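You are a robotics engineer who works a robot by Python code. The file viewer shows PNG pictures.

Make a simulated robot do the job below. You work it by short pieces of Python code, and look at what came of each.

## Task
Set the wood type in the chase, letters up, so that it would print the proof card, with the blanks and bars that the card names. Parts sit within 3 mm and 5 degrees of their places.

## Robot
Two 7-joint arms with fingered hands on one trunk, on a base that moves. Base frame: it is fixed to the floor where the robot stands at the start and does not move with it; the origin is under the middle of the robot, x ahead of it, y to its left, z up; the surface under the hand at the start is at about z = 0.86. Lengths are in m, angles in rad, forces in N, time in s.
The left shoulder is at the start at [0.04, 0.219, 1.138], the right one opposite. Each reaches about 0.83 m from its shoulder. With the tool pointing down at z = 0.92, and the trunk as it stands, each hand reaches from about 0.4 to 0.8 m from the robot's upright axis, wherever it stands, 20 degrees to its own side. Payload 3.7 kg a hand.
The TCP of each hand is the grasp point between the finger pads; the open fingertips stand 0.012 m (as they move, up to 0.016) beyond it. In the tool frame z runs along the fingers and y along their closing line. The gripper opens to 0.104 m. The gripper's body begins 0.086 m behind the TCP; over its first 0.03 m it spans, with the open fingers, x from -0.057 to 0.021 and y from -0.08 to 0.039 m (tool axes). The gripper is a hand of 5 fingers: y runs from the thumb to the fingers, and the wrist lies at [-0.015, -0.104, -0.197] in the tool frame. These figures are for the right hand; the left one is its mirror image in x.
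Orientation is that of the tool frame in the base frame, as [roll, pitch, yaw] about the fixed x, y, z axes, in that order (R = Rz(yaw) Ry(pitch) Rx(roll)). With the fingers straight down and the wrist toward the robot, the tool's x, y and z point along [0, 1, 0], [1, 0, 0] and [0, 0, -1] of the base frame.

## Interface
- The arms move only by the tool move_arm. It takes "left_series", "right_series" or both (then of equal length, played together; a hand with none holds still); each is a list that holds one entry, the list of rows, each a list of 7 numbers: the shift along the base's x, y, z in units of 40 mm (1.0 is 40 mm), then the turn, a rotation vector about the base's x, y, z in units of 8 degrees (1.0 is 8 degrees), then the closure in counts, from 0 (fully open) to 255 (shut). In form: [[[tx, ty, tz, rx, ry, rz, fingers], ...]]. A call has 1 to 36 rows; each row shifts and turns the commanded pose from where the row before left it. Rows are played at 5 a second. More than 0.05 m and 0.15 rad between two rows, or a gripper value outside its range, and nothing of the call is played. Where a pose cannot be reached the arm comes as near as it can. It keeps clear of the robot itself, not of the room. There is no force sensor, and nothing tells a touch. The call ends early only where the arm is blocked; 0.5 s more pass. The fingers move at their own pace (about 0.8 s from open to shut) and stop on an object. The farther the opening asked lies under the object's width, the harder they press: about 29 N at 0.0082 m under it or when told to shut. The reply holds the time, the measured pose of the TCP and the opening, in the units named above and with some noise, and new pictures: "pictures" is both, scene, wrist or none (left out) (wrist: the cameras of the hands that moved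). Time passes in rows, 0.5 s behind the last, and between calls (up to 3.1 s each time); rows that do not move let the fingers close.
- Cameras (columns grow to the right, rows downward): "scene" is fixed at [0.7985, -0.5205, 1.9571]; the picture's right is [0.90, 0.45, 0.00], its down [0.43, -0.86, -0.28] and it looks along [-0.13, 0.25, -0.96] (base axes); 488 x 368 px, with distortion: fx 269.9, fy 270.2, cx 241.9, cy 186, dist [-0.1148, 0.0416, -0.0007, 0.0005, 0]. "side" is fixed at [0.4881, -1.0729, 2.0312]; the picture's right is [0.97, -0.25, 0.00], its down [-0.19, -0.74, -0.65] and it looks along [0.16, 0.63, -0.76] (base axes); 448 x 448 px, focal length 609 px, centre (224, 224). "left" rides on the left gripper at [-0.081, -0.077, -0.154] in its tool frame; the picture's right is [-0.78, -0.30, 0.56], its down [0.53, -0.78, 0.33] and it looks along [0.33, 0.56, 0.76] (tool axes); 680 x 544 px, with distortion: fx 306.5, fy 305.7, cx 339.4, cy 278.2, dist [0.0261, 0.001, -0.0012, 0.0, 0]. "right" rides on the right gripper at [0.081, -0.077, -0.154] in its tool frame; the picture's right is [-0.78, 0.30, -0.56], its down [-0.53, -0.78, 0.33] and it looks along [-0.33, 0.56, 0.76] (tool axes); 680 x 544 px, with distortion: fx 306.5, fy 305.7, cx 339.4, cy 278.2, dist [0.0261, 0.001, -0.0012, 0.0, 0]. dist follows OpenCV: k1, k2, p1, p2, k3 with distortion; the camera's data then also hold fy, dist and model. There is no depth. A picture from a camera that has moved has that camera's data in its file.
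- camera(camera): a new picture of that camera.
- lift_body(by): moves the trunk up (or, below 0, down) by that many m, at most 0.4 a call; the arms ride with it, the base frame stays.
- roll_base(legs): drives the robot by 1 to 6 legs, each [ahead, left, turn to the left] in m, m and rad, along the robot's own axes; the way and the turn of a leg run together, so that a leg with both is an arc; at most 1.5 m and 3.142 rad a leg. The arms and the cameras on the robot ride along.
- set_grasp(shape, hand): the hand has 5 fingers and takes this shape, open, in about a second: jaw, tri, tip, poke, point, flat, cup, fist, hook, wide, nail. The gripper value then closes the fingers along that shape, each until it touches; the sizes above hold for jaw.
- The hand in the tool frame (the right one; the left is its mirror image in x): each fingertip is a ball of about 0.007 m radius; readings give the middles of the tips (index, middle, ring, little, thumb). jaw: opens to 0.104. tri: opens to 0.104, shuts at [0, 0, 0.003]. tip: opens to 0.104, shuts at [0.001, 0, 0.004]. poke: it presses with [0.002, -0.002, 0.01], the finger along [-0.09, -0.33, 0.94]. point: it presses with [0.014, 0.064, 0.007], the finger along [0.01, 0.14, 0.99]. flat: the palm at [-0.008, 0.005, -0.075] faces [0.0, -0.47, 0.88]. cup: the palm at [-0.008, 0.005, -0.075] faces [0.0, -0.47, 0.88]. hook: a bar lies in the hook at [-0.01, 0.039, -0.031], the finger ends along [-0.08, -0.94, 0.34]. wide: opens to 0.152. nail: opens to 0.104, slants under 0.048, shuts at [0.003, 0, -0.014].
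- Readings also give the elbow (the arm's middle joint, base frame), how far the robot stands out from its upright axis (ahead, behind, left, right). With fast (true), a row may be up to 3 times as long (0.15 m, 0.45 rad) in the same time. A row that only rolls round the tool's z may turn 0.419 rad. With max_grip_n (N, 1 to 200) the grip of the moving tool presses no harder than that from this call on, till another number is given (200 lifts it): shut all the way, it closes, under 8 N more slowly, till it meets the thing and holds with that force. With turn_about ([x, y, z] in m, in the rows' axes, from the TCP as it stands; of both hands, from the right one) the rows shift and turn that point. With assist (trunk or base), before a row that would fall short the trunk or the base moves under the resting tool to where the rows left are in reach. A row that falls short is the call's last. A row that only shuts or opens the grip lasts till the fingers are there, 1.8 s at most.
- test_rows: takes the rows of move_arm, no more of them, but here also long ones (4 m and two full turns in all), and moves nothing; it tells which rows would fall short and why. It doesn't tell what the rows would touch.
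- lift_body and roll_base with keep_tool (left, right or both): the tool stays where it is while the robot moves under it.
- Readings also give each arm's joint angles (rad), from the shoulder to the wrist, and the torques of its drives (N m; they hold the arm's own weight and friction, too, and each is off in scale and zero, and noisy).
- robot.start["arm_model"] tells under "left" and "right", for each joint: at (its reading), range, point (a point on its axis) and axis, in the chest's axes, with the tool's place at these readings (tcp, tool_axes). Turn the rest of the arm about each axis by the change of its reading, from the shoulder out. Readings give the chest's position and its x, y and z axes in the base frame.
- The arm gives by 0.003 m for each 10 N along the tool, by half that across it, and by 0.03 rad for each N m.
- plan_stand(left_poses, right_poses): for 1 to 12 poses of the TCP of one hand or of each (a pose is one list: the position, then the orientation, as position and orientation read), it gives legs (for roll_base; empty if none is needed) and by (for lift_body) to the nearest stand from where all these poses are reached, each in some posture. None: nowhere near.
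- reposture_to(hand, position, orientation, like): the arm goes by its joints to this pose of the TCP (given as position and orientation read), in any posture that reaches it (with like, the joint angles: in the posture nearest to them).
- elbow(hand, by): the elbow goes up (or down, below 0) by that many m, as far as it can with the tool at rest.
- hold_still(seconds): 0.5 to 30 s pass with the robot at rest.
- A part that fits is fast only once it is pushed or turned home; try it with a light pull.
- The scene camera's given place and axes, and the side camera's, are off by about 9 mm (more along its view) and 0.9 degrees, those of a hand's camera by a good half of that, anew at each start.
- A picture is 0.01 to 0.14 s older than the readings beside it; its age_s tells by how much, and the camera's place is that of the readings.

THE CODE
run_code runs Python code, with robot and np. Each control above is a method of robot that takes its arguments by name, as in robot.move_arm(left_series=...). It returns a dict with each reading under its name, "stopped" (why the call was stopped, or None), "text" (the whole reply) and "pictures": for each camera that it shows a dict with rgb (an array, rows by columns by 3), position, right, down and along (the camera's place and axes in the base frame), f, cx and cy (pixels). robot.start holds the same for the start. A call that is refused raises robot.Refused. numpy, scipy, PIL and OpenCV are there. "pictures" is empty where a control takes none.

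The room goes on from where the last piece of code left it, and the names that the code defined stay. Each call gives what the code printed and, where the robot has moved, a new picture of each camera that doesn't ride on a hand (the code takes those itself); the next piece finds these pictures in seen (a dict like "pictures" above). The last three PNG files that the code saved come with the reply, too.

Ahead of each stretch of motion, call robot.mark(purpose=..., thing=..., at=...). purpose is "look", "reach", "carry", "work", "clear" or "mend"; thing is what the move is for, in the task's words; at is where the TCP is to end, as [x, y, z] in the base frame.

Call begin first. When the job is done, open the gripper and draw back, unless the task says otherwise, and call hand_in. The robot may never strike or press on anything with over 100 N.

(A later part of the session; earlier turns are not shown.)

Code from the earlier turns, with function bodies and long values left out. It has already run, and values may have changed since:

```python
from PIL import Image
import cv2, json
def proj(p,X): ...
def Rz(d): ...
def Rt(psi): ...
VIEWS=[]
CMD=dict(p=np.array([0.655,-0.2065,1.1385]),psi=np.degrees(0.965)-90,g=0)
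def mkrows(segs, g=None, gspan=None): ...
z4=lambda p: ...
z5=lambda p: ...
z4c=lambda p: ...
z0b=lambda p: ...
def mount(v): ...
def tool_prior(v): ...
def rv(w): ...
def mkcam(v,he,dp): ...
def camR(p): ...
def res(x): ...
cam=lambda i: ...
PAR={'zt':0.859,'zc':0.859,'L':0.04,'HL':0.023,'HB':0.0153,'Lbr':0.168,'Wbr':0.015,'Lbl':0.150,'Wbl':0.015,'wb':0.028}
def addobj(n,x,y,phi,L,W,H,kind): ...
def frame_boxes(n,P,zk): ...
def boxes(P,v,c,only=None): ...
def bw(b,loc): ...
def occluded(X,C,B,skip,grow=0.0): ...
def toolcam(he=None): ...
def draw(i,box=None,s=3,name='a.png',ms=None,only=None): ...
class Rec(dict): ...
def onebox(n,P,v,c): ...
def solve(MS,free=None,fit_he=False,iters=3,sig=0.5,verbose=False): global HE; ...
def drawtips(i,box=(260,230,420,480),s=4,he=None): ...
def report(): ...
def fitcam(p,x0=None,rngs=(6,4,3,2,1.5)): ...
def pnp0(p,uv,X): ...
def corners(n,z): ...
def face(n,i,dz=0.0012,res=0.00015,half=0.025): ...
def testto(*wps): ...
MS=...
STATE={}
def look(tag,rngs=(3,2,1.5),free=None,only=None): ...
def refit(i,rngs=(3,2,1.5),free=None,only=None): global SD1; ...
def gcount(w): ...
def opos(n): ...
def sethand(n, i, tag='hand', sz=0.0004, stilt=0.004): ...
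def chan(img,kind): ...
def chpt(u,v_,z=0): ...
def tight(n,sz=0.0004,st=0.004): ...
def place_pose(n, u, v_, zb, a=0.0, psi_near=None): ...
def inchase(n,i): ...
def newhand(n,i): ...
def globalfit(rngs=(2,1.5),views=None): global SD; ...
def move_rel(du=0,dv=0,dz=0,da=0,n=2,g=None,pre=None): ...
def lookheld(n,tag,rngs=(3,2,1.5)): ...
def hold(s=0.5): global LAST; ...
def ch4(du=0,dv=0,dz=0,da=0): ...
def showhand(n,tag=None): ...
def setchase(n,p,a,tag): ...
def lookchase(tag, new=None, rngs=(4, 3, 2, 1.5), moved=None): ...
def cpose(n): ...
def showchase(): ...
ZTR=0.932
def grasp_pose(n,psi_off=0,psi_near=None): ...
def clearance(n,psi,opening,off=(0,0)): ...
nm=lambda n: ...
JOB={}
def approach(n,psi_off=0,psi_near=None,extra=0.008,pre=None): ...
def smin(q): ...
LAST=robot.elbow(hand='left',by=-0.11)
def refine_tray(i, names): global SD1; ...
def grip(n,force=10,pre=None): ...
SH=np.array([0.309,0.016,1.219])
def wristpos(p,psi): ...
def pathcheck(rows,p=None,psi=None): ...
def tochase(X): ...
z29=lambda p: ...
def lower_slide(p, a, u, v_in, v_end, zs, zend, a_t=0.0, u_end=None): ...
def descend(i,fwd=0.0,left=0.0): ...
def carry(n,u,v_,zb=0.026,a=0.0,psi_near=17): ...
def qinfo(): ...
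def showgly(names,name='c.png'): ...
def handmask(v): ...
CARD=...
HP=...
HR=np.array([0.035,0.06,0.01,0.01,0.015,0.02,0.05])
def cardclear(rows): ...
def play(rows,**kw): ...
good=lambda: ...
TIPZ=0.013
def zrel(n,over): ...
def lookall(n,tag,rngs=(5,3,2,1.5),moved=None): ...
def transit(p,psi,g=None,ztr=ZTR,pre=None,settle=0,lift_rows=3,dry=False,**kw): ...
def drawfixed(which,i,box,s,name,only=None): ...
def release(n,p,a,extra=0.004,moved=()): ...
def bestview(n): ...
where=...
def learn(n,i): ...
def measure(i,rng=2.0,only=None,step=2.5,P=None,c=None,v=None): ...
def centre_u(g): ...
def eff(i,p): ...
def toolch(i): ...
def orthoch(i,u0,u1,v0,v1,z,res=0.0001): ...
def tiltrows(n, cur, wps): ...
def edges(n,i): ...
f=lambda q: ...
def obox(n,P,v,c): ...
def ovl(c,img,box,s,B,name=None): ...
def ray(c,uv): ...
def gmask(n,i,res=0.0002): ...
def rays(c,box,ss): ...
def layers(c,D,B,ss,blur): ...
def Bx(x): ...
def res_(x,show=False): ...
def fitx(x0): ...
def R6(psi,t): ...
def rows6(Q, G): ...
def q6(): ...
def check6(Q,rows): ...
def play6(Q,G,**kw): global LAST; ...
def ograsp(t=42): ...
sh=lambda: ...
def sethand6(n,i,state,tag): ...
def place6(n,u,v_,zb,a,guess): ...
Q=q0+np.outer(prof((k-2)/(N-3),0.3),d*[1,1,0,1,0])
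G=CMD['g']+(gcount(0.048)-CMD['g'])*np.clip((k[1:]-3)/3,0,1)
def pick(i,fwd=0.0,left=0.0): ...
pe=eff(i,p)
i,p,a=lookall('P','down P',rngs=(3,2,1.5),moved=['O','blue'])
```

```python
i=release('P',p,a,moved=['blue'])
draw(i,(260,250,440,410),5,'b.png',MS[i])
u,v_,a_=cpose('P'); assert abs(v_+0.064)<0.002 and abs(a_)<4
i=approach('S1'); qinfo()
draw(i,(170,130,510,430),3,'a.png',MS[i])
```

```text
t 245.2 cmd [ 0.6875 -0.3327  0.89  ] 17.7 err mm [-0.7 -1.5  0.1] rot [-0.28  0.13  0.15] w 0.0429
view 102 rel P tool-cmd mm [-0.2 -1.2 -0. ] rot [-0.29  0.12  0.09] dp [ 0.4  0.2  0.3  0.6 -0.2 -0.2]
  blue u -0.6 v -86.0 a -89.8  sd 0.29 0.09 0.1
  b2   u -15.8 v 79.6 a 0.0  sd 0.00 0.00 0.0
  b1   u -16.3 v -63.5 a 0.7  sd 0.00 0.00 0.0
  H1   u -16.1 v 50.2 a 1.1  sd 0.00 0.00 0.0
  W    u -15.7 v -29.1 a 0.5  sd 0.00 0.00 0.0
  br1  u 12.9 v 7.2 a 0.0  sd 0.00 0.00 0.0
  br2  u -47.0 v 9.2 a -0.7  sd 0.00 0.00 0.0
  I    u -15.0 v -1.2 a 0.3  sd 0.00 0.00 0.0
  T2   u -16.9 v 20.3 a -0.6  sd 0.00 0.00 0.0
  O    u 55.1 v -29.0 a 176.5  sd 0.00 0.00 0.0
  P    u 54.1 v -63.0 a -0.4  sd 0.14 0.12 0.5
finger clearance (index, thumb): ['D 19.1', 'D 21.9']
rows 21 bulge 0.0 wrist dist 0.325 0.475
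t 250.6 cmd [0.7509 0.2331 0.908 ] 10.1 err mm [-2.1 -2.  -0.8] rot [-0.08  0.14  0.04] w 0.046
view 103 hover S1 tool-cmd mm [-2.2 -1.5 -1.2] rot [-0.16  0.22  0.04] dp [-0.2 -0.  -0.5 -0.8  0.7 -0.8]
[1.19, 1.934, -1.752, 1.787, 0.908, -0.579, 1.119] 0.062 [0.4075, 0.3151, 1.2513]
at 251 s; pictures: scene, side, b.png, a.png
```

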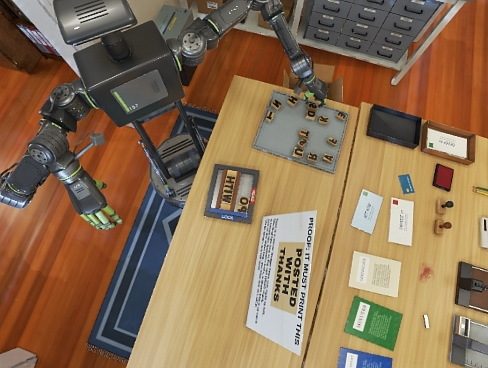

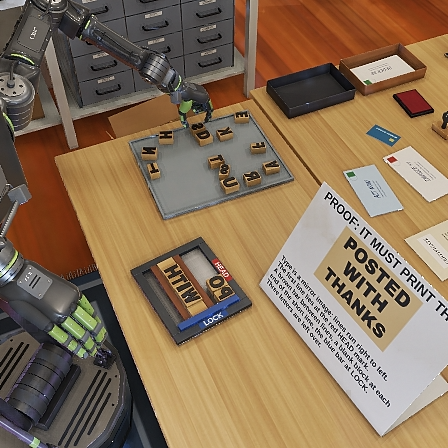

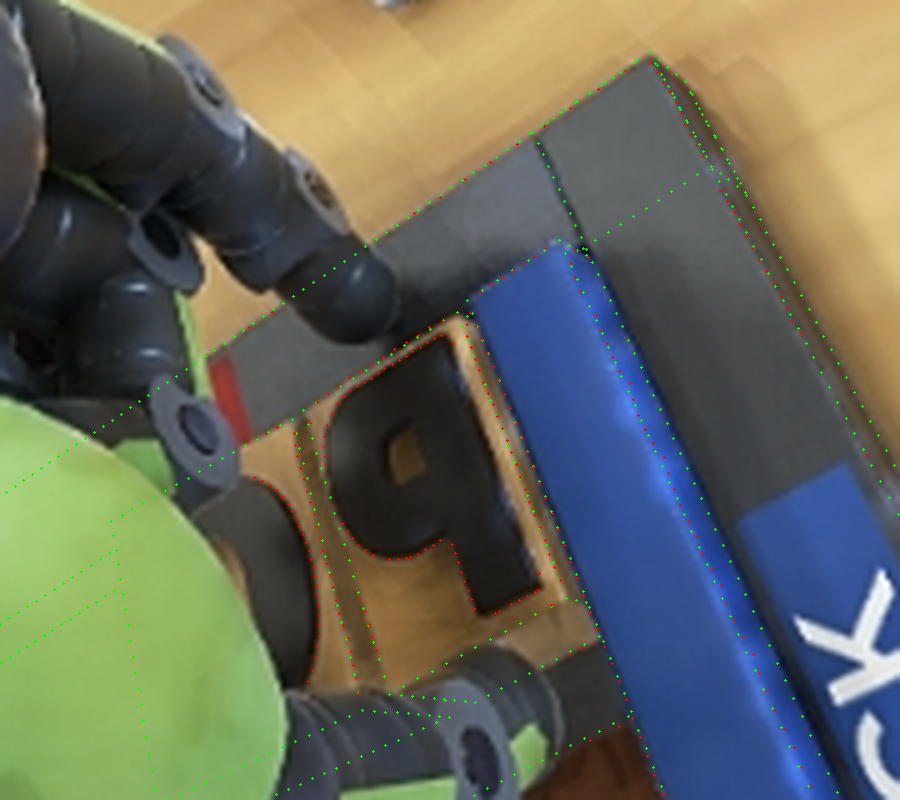

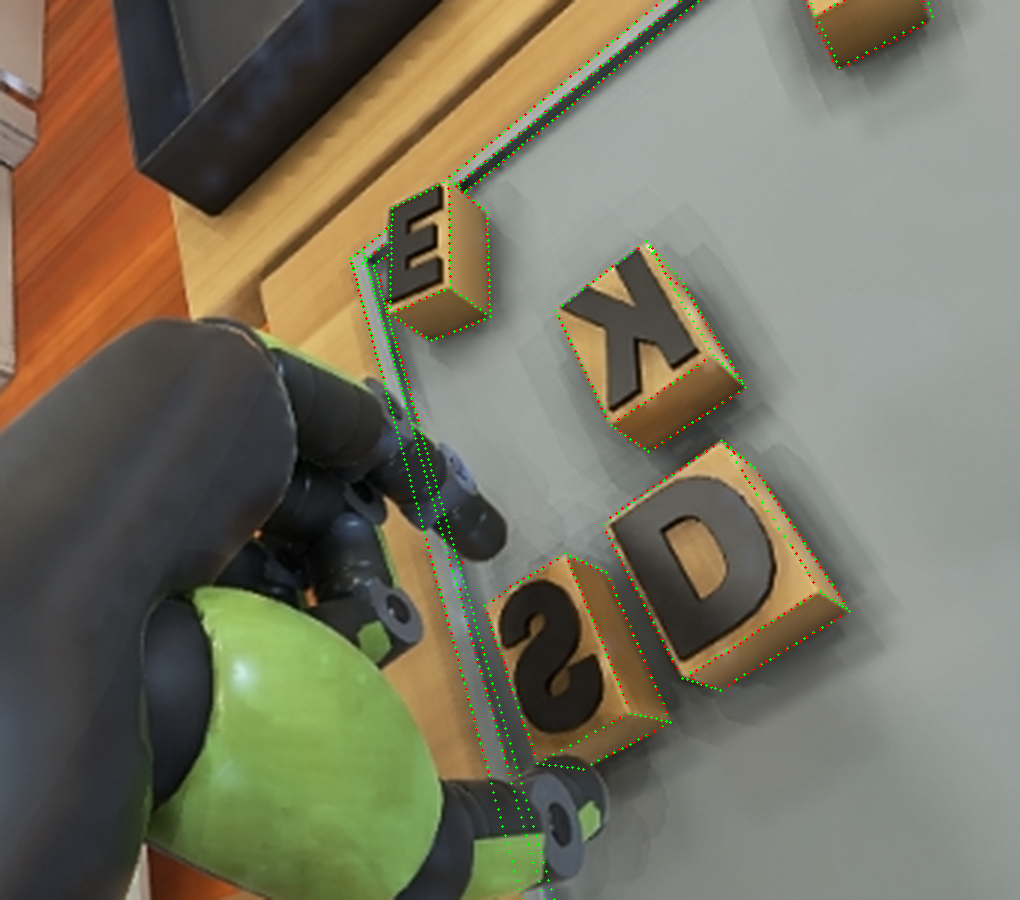

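```python
def face(n,i,res=0.0002):
    v=VIEWS[i]; c=cam(i); b=obox(n,PAR,v,c); L,W,H=b[2]
    U,V_=np.meshgrid(np.arange(0.024,-0.024,-res),np.arange(0.02,-0.02,-res),indexing='ij')
    uv=proj(c,b[0]+np.stack([U,V_,np.full_like(U,H+0.0015)],-1)@b[1].T).astype(np.float32)
    im=np.ascontiguousarray(cv2.remap(v['rgb'],uv[...,0],uv[...,1],cv2.INTER_CUBIC)); cv2.putText(im,'%s %d'%(n,i),(2,14),0,0.5,(0,255,255),1); return im
def bestview(n):
    best=(0,None)
    for j,v in enumerate(VIEWS):
        if v.get('bad') or where(n,v)!='tray' or j not in MS or (n=='A' and j<91): continue
        c=cam(j); b=obox(n,PAR,v,c); X=bw(b,np.array([[sx,sy,1.] for sx in(-.5,0,.5) for sy in(-.5,0,.5)]))
        if ((X-c['position'])@c['along']).min()<0.03: continue
        uv=proj(c,X)
        if uv.min()<3 or uv[:,0].max()>676 or uv[:,1].max()>540 or handmask(v)[uv[:,1].astype(int),uv[:,0].astype(int)].any(): continue
        w=c['position']-X[4]; best=max(best,(w[2]/np.linalg.norm(w)**3,j))
    return best[1]
names=['E','D','S1','T1','K','N','H2','T3','S2','A']
ims=[face(n,bestview(n)) for n in names]
Image.fromarray(np.vstack([np.hstack(ims[:5]),np.hstack(ims[5:])])).save('a.png')
print({n:round(float(opos(n)[1]),1) for n in names})
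```

```text
{'E': -9.2, 'D': 193.2, 'S1': 10.1, 'T1': 6.4, 'K': 10.0, 'N': -15.7, 'H2': -11.8, 'T3': -85.4, 'S2': -111.0, 'A': 184.8}
at 251 s; pictures: a.png
```

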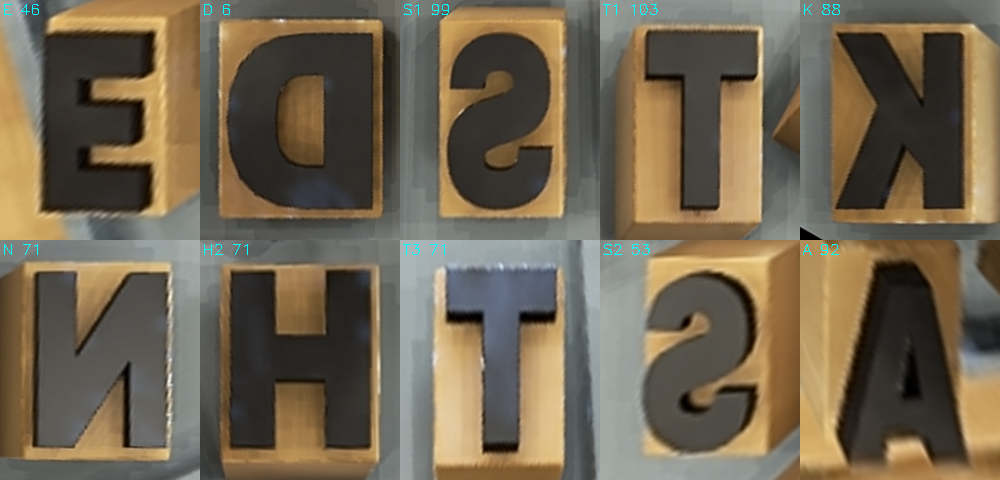

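```python
PAR['E.a']+=np.pi
for j in MS:
    if 'E' in MS[j]:
        l,u_,nn=MS[j]['E']; MS[j]['E']=(l*[-1,-1,1],u_,nn)
print(CARD.min(0),CARD.max(0))
for nme,u,v_,psi in(('E',0.055,0.047,-162.3),('A',-0.055,-0.005,-162.3),('D',0.055,0.077,-162.3)):
    q=chpt(u,v_,0.025); X=q+HP@Rt(psi).T
    print(nme,q.round(3),np.linalg.norm(wristpos(q,psi)-SH).round(3),(np.linalg.norm(X[:,None]-CARD[None],axis=2).min(1)-HR).round(3))
    testto((np.r_[CMD['p'][:2],ZTR],CMD['psi']),(np.r_[q[:2],ZTR],psi),(q,psi))
```

```text
[ 0.77170265 -0.7255141   0.85913055] [ 1.08636945 -0.26225697  1.12257093]
E [ 0.653 -0.229  0.89 ] 0.519 [0.198 0.085 0.182 0.118 0.198 0.162 0.11 ]
every row is in reach
left fingertips at the last pose, as now bent (base frame): [[0.622, -0.239, 0.886], [0.658, -0.237, 0.937], [0.666, -0.252, 0.946], [0.67, -0.263, 0.952], [0.681, -0.221, 0.887]]
A [ 0.564 -0.313  0.89 ] 0.493 [0.217 0.14  0.256 0.145 0.267 0.24  0.172]
every row is in reach
left fingertips at the last pose, as now bent (base frame): [[0.533, -0.323, 0.886], [0.569, -0.32, 0.937], [0.577, -0.335, 0.946], [0.581, -0.346, 0.952], [0.592, -0.304, 0.887]]
D [ 0.644 -0.201  0.89 ] 0.499 [0.225 0.109 0.202 0.147 0.216 0.177 0.13 ]
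every row is in reach
left fingertips at the last pose, as now bent (base frame): [[0.613, -0.211, 0.886], [0.649, -0.208, 0.937], [0.657, -0.223, 0.946], [0.661, -0.235, 0.952], [0.672, -0.192, 0.887]]
at 251 s; pictures: scene, side
```

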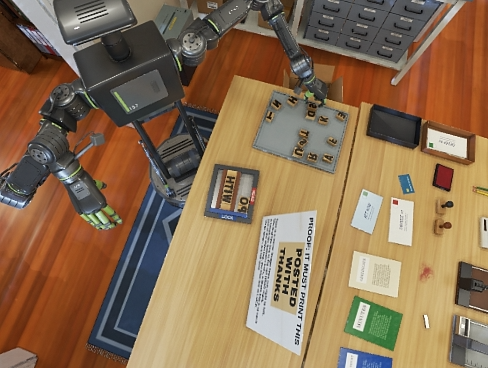

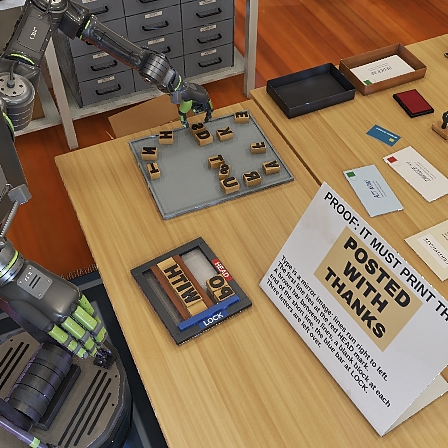

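```python
i=pick(103)
i,p,a=carry('S1',0.0535,0.0050,zb=0.024)
print(eff(i,p)*1000, zrel('S1',0.0112))
draw(i,(200,150,540,450),3,'a.png',MS[i])
```

```text
view 103 hover S1 tool-cmd mm [-2.2 -1.5 -1.2] rot [-0.15  0.22  0.04] dp [-0.2 -0.  -0.5 -0.8  0.7 -0.8]
t 251.7 cmd [0.7524 0.2341 0.8882] 10.1 err mm [-0.6 -1.9 -1. ] rot [-0.08  0.14  0.  ] w 0.046
view 104 at S1 tool-cmd mm [-1.5 -2.  -1.1] rot [-0.17  0.27 -0.03] dp [-0.4  0.1 -0.1 -0.5  1.3 -0.3]
off target mm (fwd,left,up) [-0.1 -0.9 -0.5]
t 253.0 cmd [0.7524 0.2341 0.8882] 10.1 err mm [-0.6 -1.8 -0.8] rot [-0.08  0.14  0.  ] w 0.0339
[-0.0009, 0.0238, 0.0034] [0.0002, -0.0258, 0.0033]
view 105 grip S1 tool-cmd mm [-1.3 -1.9 -0.9] rot [-0.17  0.25 -0.01] dp [-0.3  0.2 -0.1 -0.5  0.9 -0.1]
S1@hand105 xyz mm -0.6 0.8 -0.9 a,rx,ry deg 0.01 0.13 -0.27
view 105 grip S1 tool-cmd mm [-1.3 -1.9 -0.9] rot [-0.17  0.25 -0.01] dp [-0.3  0.2 -0.1 -0.5  0.9 -0.1]
S1@hand105 xyz mm -1.1 0.5 -0.7 a,rx,ry deg -0.22 0.20 -0.28
tip centres under the top, mm 2.6
rows 19 bulge 0.0 wrist dist 0.312 0.421
t 257.9 cmd [ 0.6652 -0.2702  0.9092] 17.8 err mm [-1.6  0.6  1. ] rot [-0.19  0.22 -0.09] w 0.0332
[1.286, 0.597, -1.597, 1.812, 0.752, -1.798, 2.122] 0.151 [0.6183, -0.0008, 1.1434]
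view 106 hover S1 tool-cmd mm [-1.5  0.2  1.1] rot [-0.24  0.2  -0.1 ] dp [ 0.5 -0.4  0.2  0.2  0.3 -0.1]
S1@hand106 xyz mm -0.7 1.3 -0.8 a,rx,ry deg -0.72 0.18 -0.28
S1 in chase u,v,z mm [52.4  6.4 25.1] yaw -0.76 tilt u,v [-0. -0.]
[52.95590144  6.45572689 24.48582304] 0.004608339571364738
at 258 s; pictures: scene, side, a.png
```

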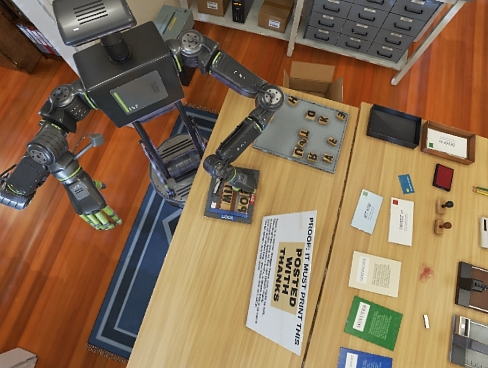

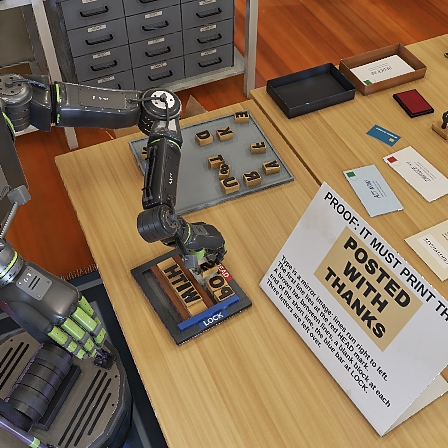

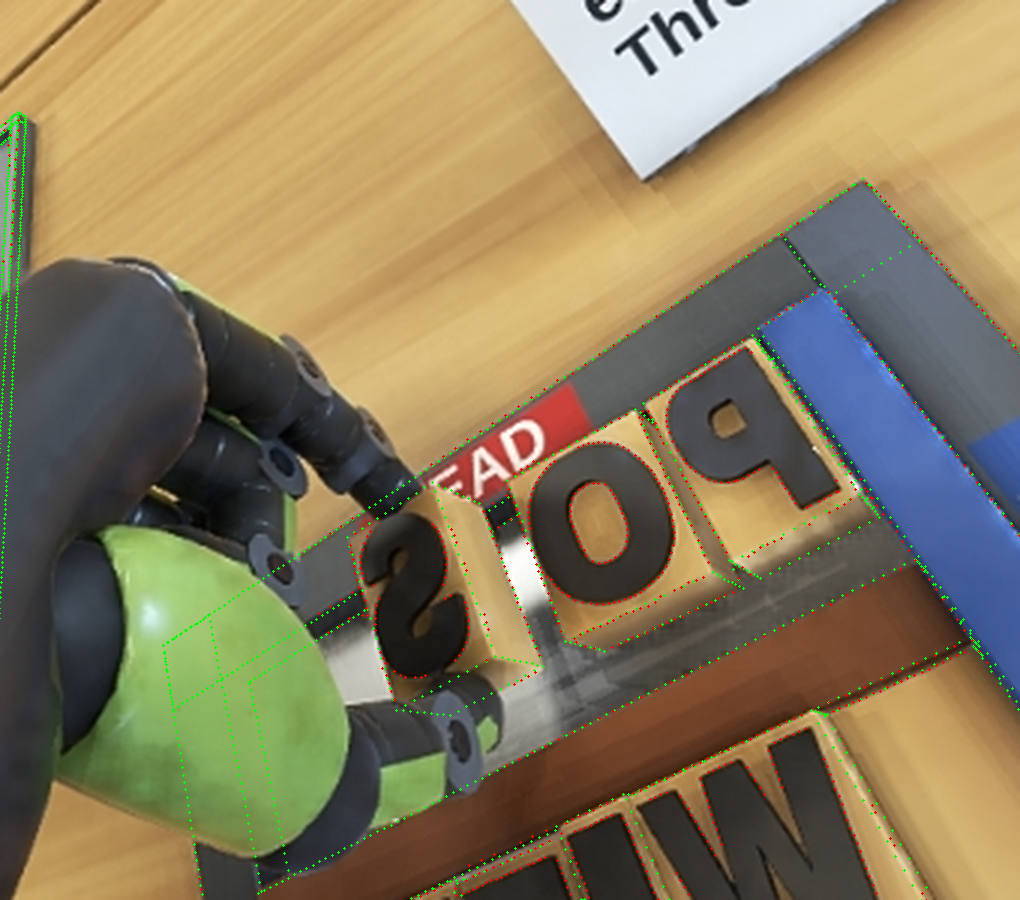

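```python
pe=eff(i,p)
lower_slide(pe,a,0.0543,0.0050,-0.0030,0.0049,0.0049)
setchase('O',(0.055,-0.0328),179.5,'c0')
i,p,a=lookall('S1','down S1',rngs=(4,3,2,1.5),moved=['O','P'])
print(toolch(i)[2]-TIPZ)
draw(i,(260,200,500,410),4,'a.png',MS[i])
```

```text
t 259.5 cmd [ 0.6694 -0.2788  0.8896] 18.6 err mm [-2.4  1.2 -0.6] rot [-0.05  0.14 -0.05] w 0.0335
view 107 down S1 tool-cmd mm [-1.4 -0.  -0.2] rot [-0.07  0.21 -0.01] dp [ 0.4 -0.8 -0.3  0.5  0.8  0.1]
S1@hand107 xyz mm -0.7 1.5 -0.7 a,rx,ry deg -0.69 0.19 -0.29
  blue u -0.6 v -86.0 a -89.8  sd 0.00 0.00 0.0
  b2   u -15.8 v 79.6 a 0.0  sd 0.00 0.00 0.0
  b1   u -16.3 v -63.5 a 0.7  sd 0.00 0.00 0.0
  H1   u -16.1 v 50.2 a 1.1  sd 0.00 0.00 0.0
  W    u -15.7 v -29.1 a 0.5  sd 0.00 0.00 0.0
  br1  u 12.9 v 7.2 a 0.0  sd 0.00 0.00 0.0
  br2  u -47.0 v 9.2 a -0.7  sd 0.00 0.00 0.0
  I    u -15.0 v -1.2 a 0.3  sd 0.00 0.00 0.0
  T2   u -16.9 v 20.3 a -0.6  sd 0.00 0.00 0.0
  O    u 55.0 v -33.1 a 180.0  sd 0.10 0.10 0.7
  P    u 54.1 v -64.2 a 0.3  sd 0.10 0.10 0.4
S1 in chase u,v,z mm [53.7 -3.1  4.2] yaw 0.13 tilt u,v [-0.1 -0.2]
0.011773668747533618
at 259 s; pictures: scene, side, a.png
```

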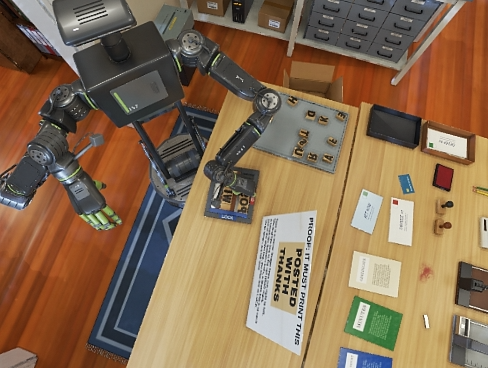

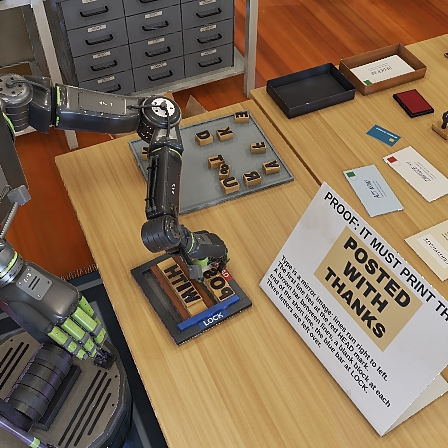

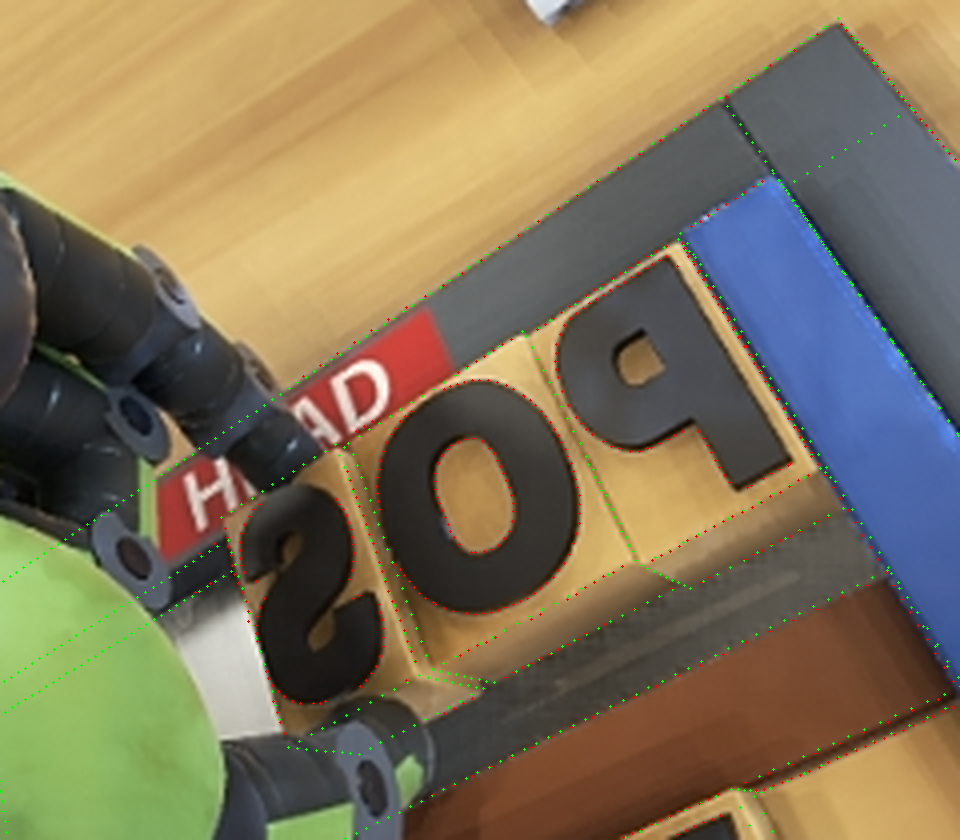

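```python
i=release('S1',p,a,moved=['O'])
draw(i,(260,200,500,410),4,'b.png',MS[i])
u,v_,a_=cpose('S1'); assert abs(v_+0.003)<0.003 and abs(a_)<5
i=approach('D',psi_off=270,psi_near=103); qinfo()
draw(i,(170,130,510,430),3,'a.png',MS[i])
```

```text
t 260.5 cmd [ 0.6694 -0.2788  0.8896] 18.6 err mm [-2.   0.7 -0.4] rot [-0.1   0.12 -0.11] w 0.0443
view 108 rel S1 tool-cmd mm [-0.9 -0.5 -0.1] rot [-0.15  0.2  -0.06] dp [ 0.7 -0.7 -0.4  0.6  1.   0.9]
  blue u -0.6 v -86.0 a -89.8  sd 0.00 0.00 0.0
  b2   u -15.8 v 79.6 a 0.0  sd 0.00 0.00 0.0
  b1   u -16.3 v -63.5 a 0.7  sd 0.00 0.00 0.0
  H1   u -16.1 v 50.2 a 1.1  sd 0.00 0.00 0.0
  W    u -15.7 v -29.1 a 0.5  sd 0.00 0.00 0.0
  br1  u 12.9 v 7.2 a 0.0  sd 0.00 0.00 0.0
  br2  u -47.0 v 9.2 a -0.7  sd 0.00 0.00 0.0
  I    u -15.0 v -1.2 a 0.3  sd 0.00 0.00 0.0
  T2   u -16.9 v 20.3 a -0.6  sd 0.00 0.00 0.0
  O    u 55.2 v -33.1 a 180.1  sd 0.09 0.09 0.7
  P    u 54.1 v -64.2 a 0.3  sd 0.00 0.00 0.0
  S1   u 53.3 v -2.2 a 0.5  sd 0.14 0.11 0.5
finger clearance (index, thumb): ['K 40.4', 'K 32.1']
rows 18 bulge 0.0 wrist dist 0.379 0.479
t 265.3 cmd [0.7594 0.193  0.908 ] 103.2 err mm [-1.5 -0.8 -0.7] rot [-0.26 -0.3  -0.01] w 0.0415
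view 109 hover D tool-cmd mm [-1.8  0.3 -0.3] rot [-0.29 -0.28  0.02] dp [ 0.1  0.2  0.4 -0.3  0.4  0. ]
[1.176, 1.442, -1.515, 1.487, 1.15, -1.738, 2.492] 0.123 [0.5344, 0.2385, 1.196]
at 265 s; pictures: scene, side, b.png, a.png
```

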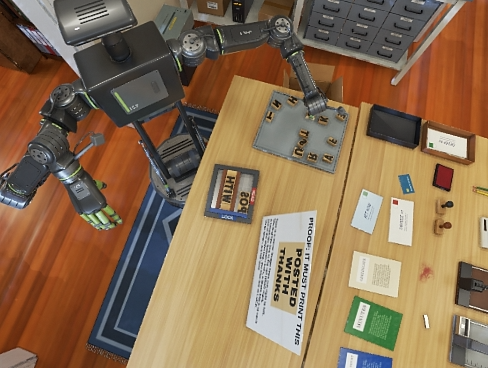

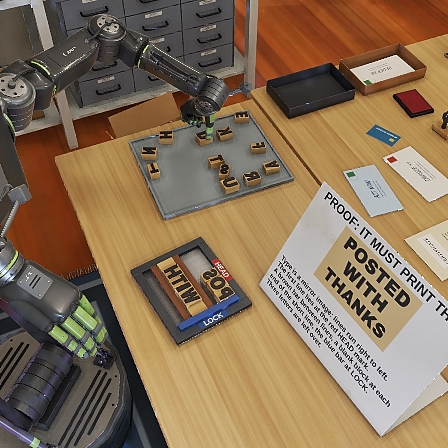

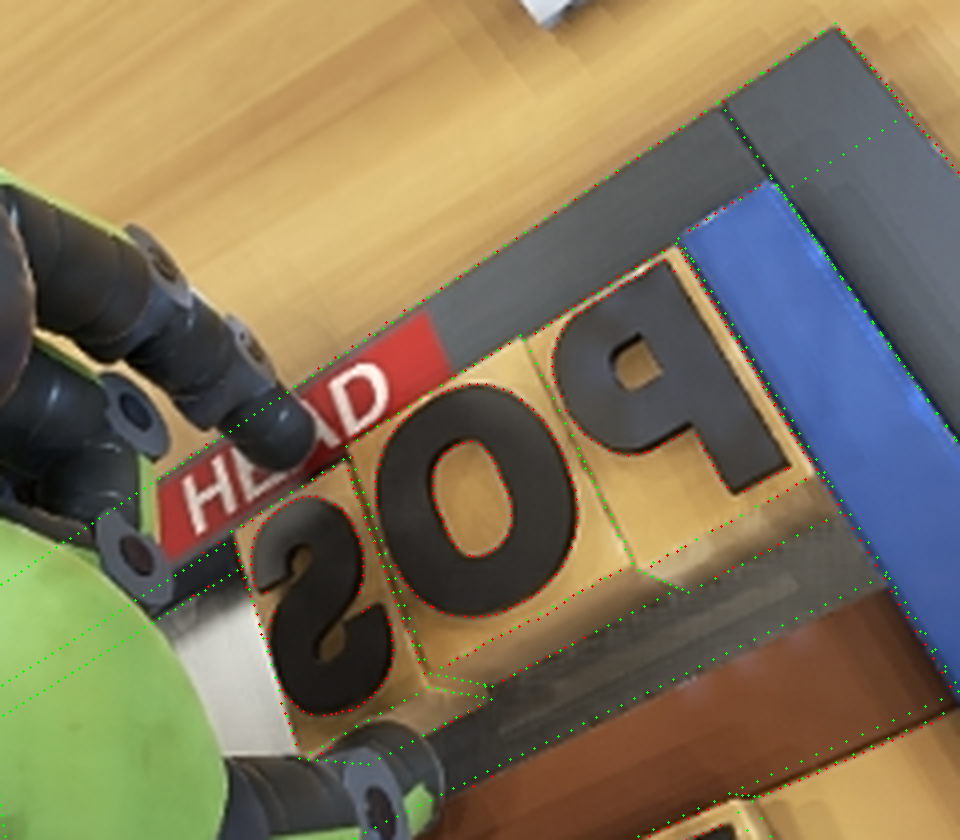

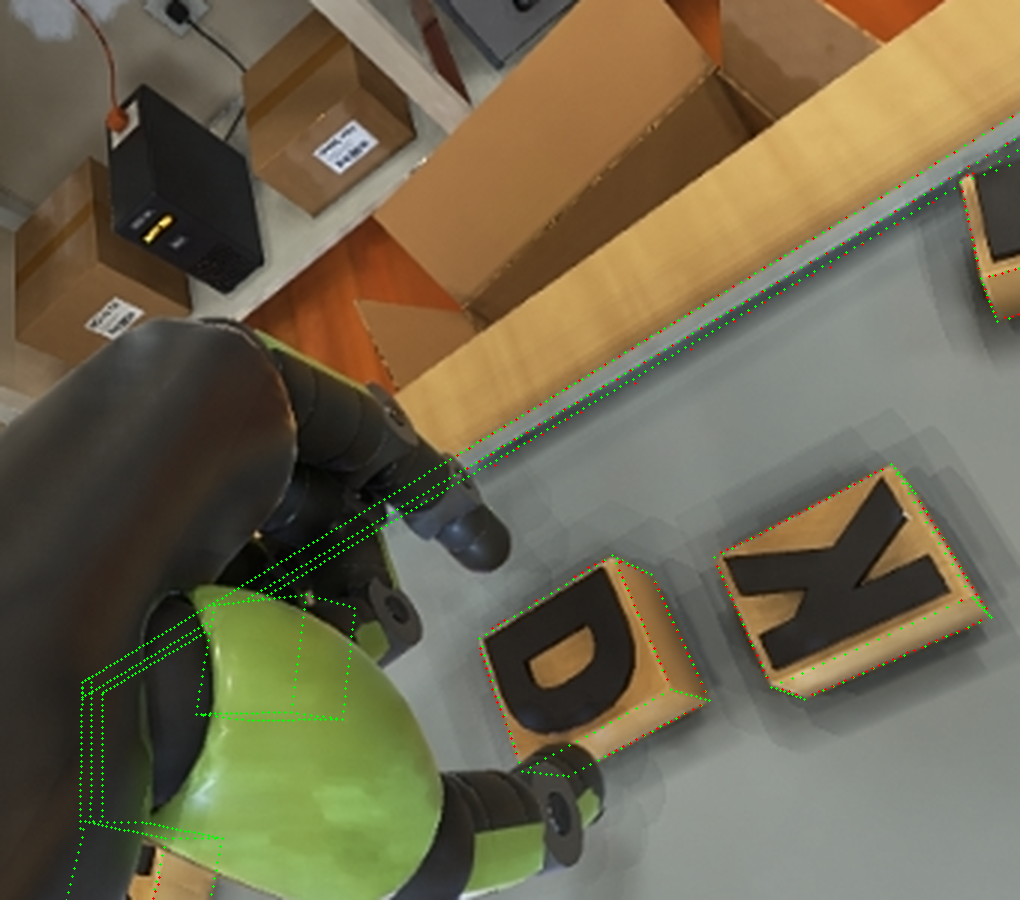

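```python
i=pick(i)
draw(i,(230,200,450,420),4,'b.png',MS[i])
i,p,a=carry('D',0.0530,0.0730,zb=0.020,psi_near=-72)
print(eff(i,p)*1000, zrel('D',0.0112))
draw(i,(200,150,540,450),3,'a.png',MS[i])
```

```text
view 109 hover D tool-cmd mm [-1.8  0.3 -0.4] rot [-0.29 -0.28  0.02] dp [ 0.1  0.3  0.4 -0.3  0.4  0. ]
t 266.5 cmd [0.7606 0.1928 0.8878] 103.2 err mm [-1.1 -1.  -0.4] rot [-0.26 -0.3  -0.08] w 0.0415
view 110 at D tool-cmd mm [-1.3 -0.8  0.3] rot [-0.26 -0.28 -0.14] dp [-0.1 -1.   0.1 -0.5  0.8 -0.4]
off target mm (fwd,left,up) [-0.9  0.3  0.5]
t 267.8 cmd [0.7606 0.1928 0.8878] 103.2 err mm [-0.7 -1.4 -0.3] rot [-0.26 -0.3  -0.08] w 0.0275
[0.0005, 0.0185, 0.0044] [0.0, -0.0227, 0.0029]
view 111 grip D tool-cmd mm [-0.9 -1.2  0.4] rot [-0.26 -0.27 -0.12] dp [-0.1 -0.9  0.1 -0.5  0.9 -0.3]
D@hand111 xyz mm 0.8 -0.0 -1.8 a,rx,ry deg 90.12 0.20 -0.32
view 111 grip D tool-cmd mm [-0.9 -1.2  0.4] rot [-0.26 -0.27 -0.1 ] dp [-0.1 -1.   0.1 -0.5  1.   0.1]
D@hand111 xyz mm -2.0 -0.1 -1.6 a,rx,ry deg 90.70 0.30 -0.31
tip centres under the top, mm 1.3
rows 33 bulge 0.0 wrist dist 0.295 0.484
t 275.1 cmd [ 0.6435 -0.2072  0.906 ] -72.5 err mm [-1.5  1.6  0.3] rot [-0.02  0.36  0.17] w 0.0259
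[1.318, 1.182, -1.7, 2.023, 1.103, -0.667, 0.356] 0.069 [0.5793, 0.1763, 1.1847]
view 112 hover D tool-cmd mm [-1.4  0.4  0.5] rot [-0.03  0.41  0.15] dp [ 0.4 -0.5 -0.3 -1.1  0.4 -0.2]
D@hand112 xyz mm -2.0 0.1 -1.6 a,rx,ry deg 89.87 0.31 -0.31
D in chase u,v,z mm [51.9 73.9 20.5] yaw -0.19 tilt u,v [0.1 0.2]
[52.37875969 73.86583342 20.32634208] 0.003769786935403025
at 275 s; pictures: scene, side, b.png, a.png
```

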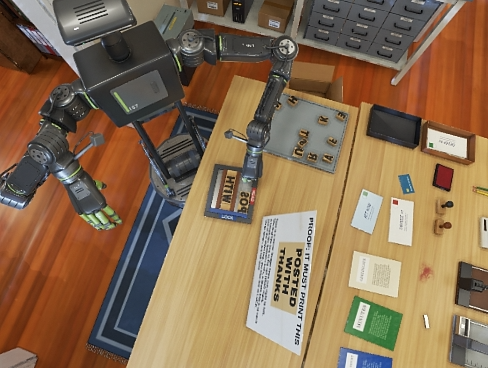

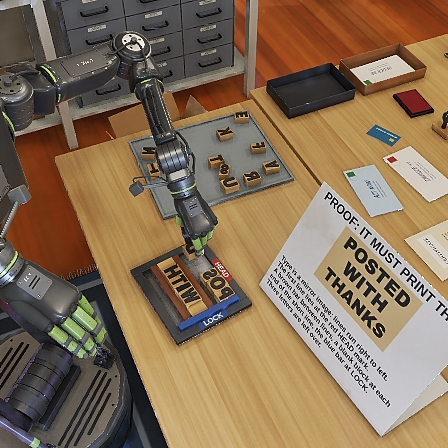

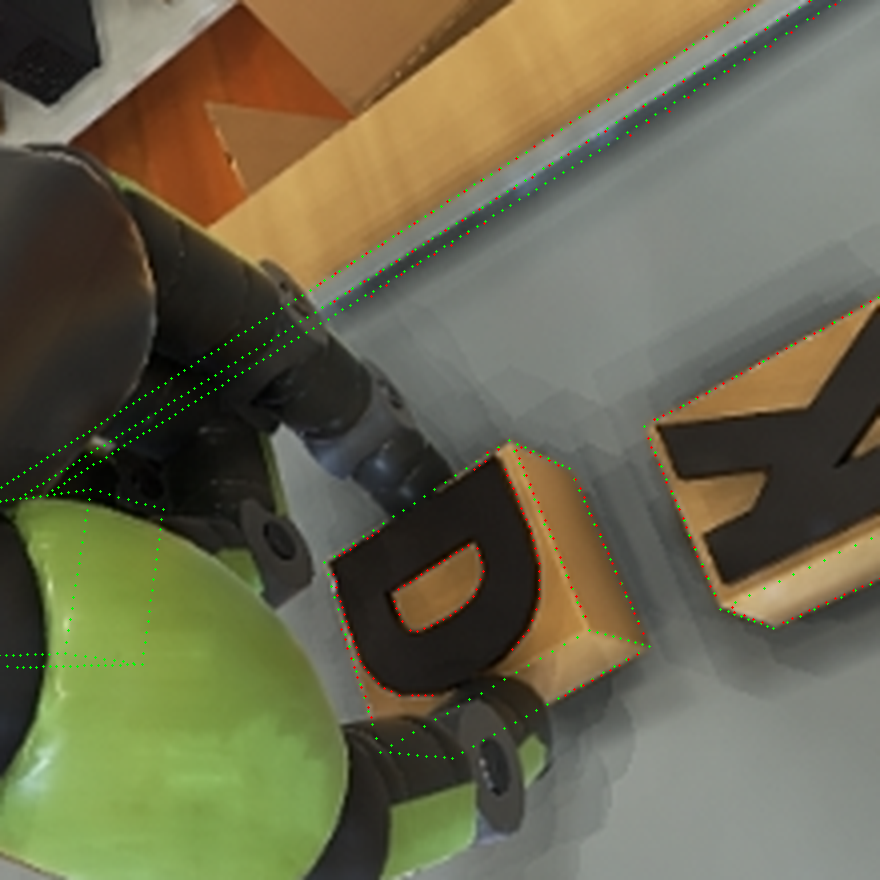

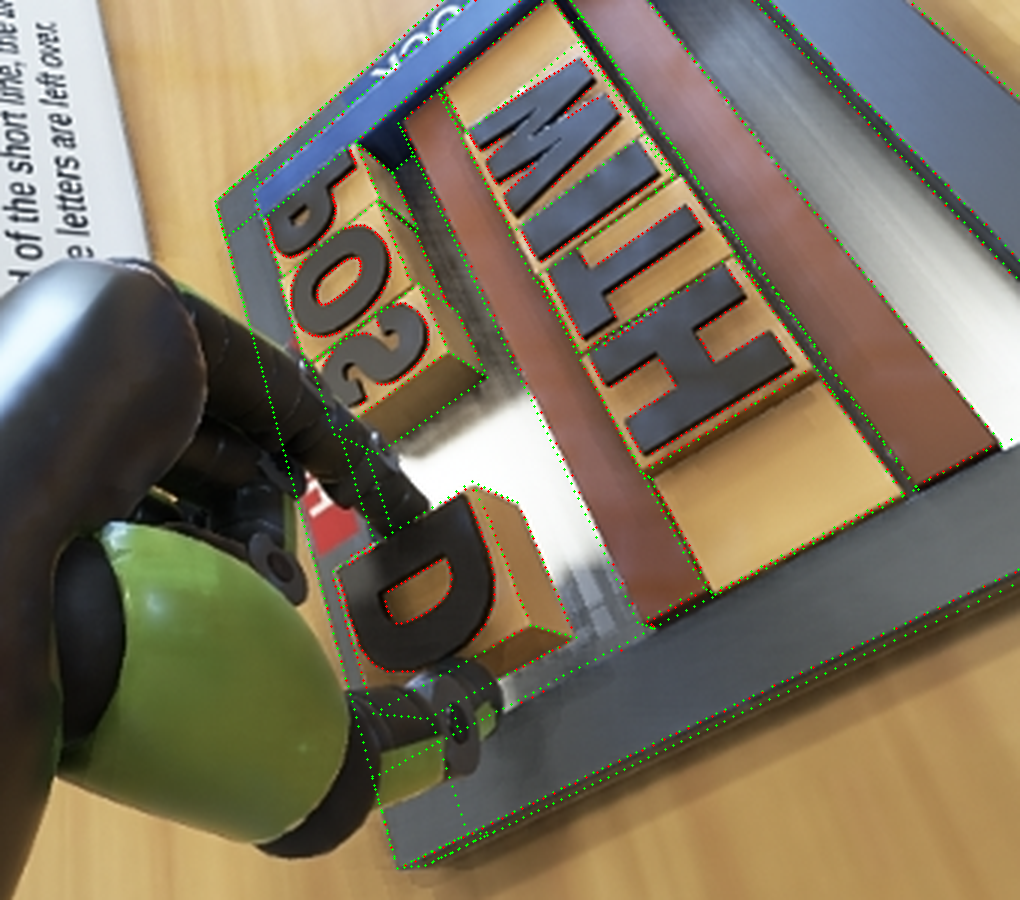

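```python
pe=eff(i,p)
lower_slide(pe,a,0.0540,0.0740,0.0772,0.0040,0.0040)
i,p,a=lookheld('D','down D')
print(toolch(i)[2]-TIPZ)
draw(i,(260,250,440,410),5,'a.png',MS[i])
```

```text
t 276.5 cmd [ 0.644  -0.2035  0.8897] -72.3 err mm [ 0.4 -1.1  0.6] rot [-0.02  0.36 -0.02] w 0.0253
view 113 down D tool-cmd mm [-1.3 -0.7  1.4] rot [-0.06  0.36 -0.07] dp [-0.8  0.7  0.1 -1.2  0.6 -0.9]
D@hand113 xyz mm -2.1 -0.2 -1.7 a,rx,ry deg 91.08 0.27 -0.31
D in chase u,v,z mm [53.  76.1  4.9] yaw 0.99 tilt u,v [0.1 0.3]
0.013448814390053644
at 277 s; pictures: scene, side, a.png
```

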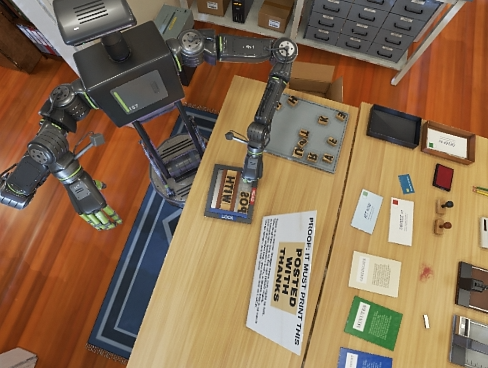

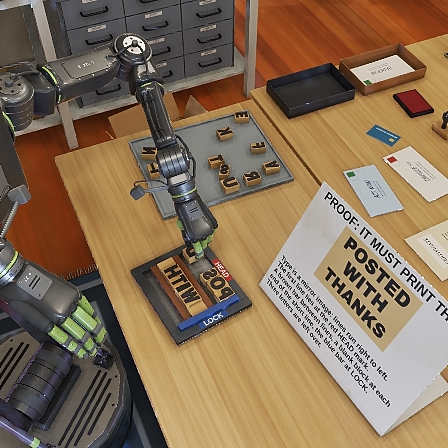

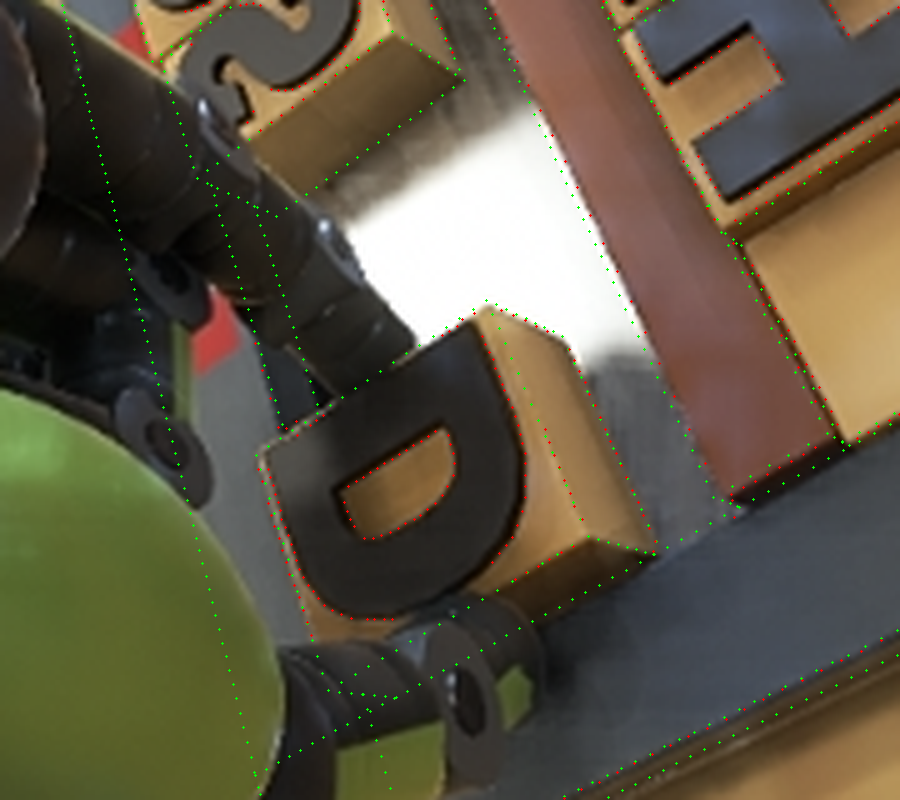

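```python
play(mkrows([(ch4(du=0.0008,dv=0.0010,dz=-0.0009,da=-0.4),0,1)]))
i=release('D',np.array([0.0538,0.0768]),0.3)
draw(i,(260,250,440,410),5,'b.png',MS[i])
u,v_,a_=cpose('D'); assert abs(v_-0.0765)<0.0015 and abs(a_)<3
i=approach('T1'); qinfo()
draw(i,(170,130,510,430),3,'a.png',MS[i])
```

```text
t 277.2 cmd [ 0.6444 -0.2023  0.8888] -72.7 err mm [-2.3  0.2  0.4] rot [-0.09  0.39 -0.14] w 0.0253
t 279.1 cmd [ 0.6444 -0.2023  0.8888] -72.7 err mm [-1.1 -0.6  1.2] rot [-0.09  0.39 -0.14] w 0.0369
view 114 rel D tool-cmd mm [-1.   0.2  0.7] rot [-0.09  0.47 -0.16] dp [ 0.3  0.3 -0.4 -0.8  0.7 -0.3]
  blue u -0.6 v -86.0 a -89.8  sd 0.00 0.00 0.0
  b2   u -15.8 v 79.6 a 0.0  sd 0.00 0.00 0.0
  b1   u -16.3 v -63.5 a 0.7  sd 0.00 0.00 0.0
  H1   u -16.1 v 50.2 a 1.1  sd 0.00 0.00 0.0
  W    u -15.7 v -29.1 a 0.5  sd 0.00 0.00 0.0
  br1  u 12.9 v 7.2 a 0.0  sd 0.00 0.00 0.0
  br2  u -47.0 v 9.2 a -0.7  sd 0.00 0.00 0.0
  I    u -15.0 v -1.2 a 0.3  sd 0.00 0.00 0.0
  T2   u -16.9 v 20.3 a -0.6  sd 0.00 0.00 0.0
  O    u 55.2 v -33.1 a 180.1  sd 0.00 0.00 0.0
  P    u 54.1 v -64.2 a 0.3  sd 0.00 0.00 0.0
  S1   u 53.3 v -2.2 a 0.5  sd 0.00 0.00 0.0
  D    u 53.9 v 77.4 a 0.8  sd 0.12 0.11 0.5
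finger clearance (index, thumb): ['S2 24.7', 'S2 35.3']
rows 17 bulge 0.0 wrist dist 0.331 0.383
t 283.0 cmd [0.771  0.0904 0.908 ] 6.4 err mm [-1.2  0.2 -1. ] rot [-0.24  0.12  0.1 ] w 0.0455
view 115 hover T1 tool-cmd mm [-1.4  0.2 -0.9] rot [-0.21  0.15  0.06] dp [ 0.4  0.3 -0.5  0.8 -0.2 -0.2]
[1.236, 1.682, -1.674, 1.927, 0.745, -0.89, 1.374] 0.089 [0.4796, 0.2871, 1.2197]
at 283 s; pictures: scene, side, b.png, a.png
```

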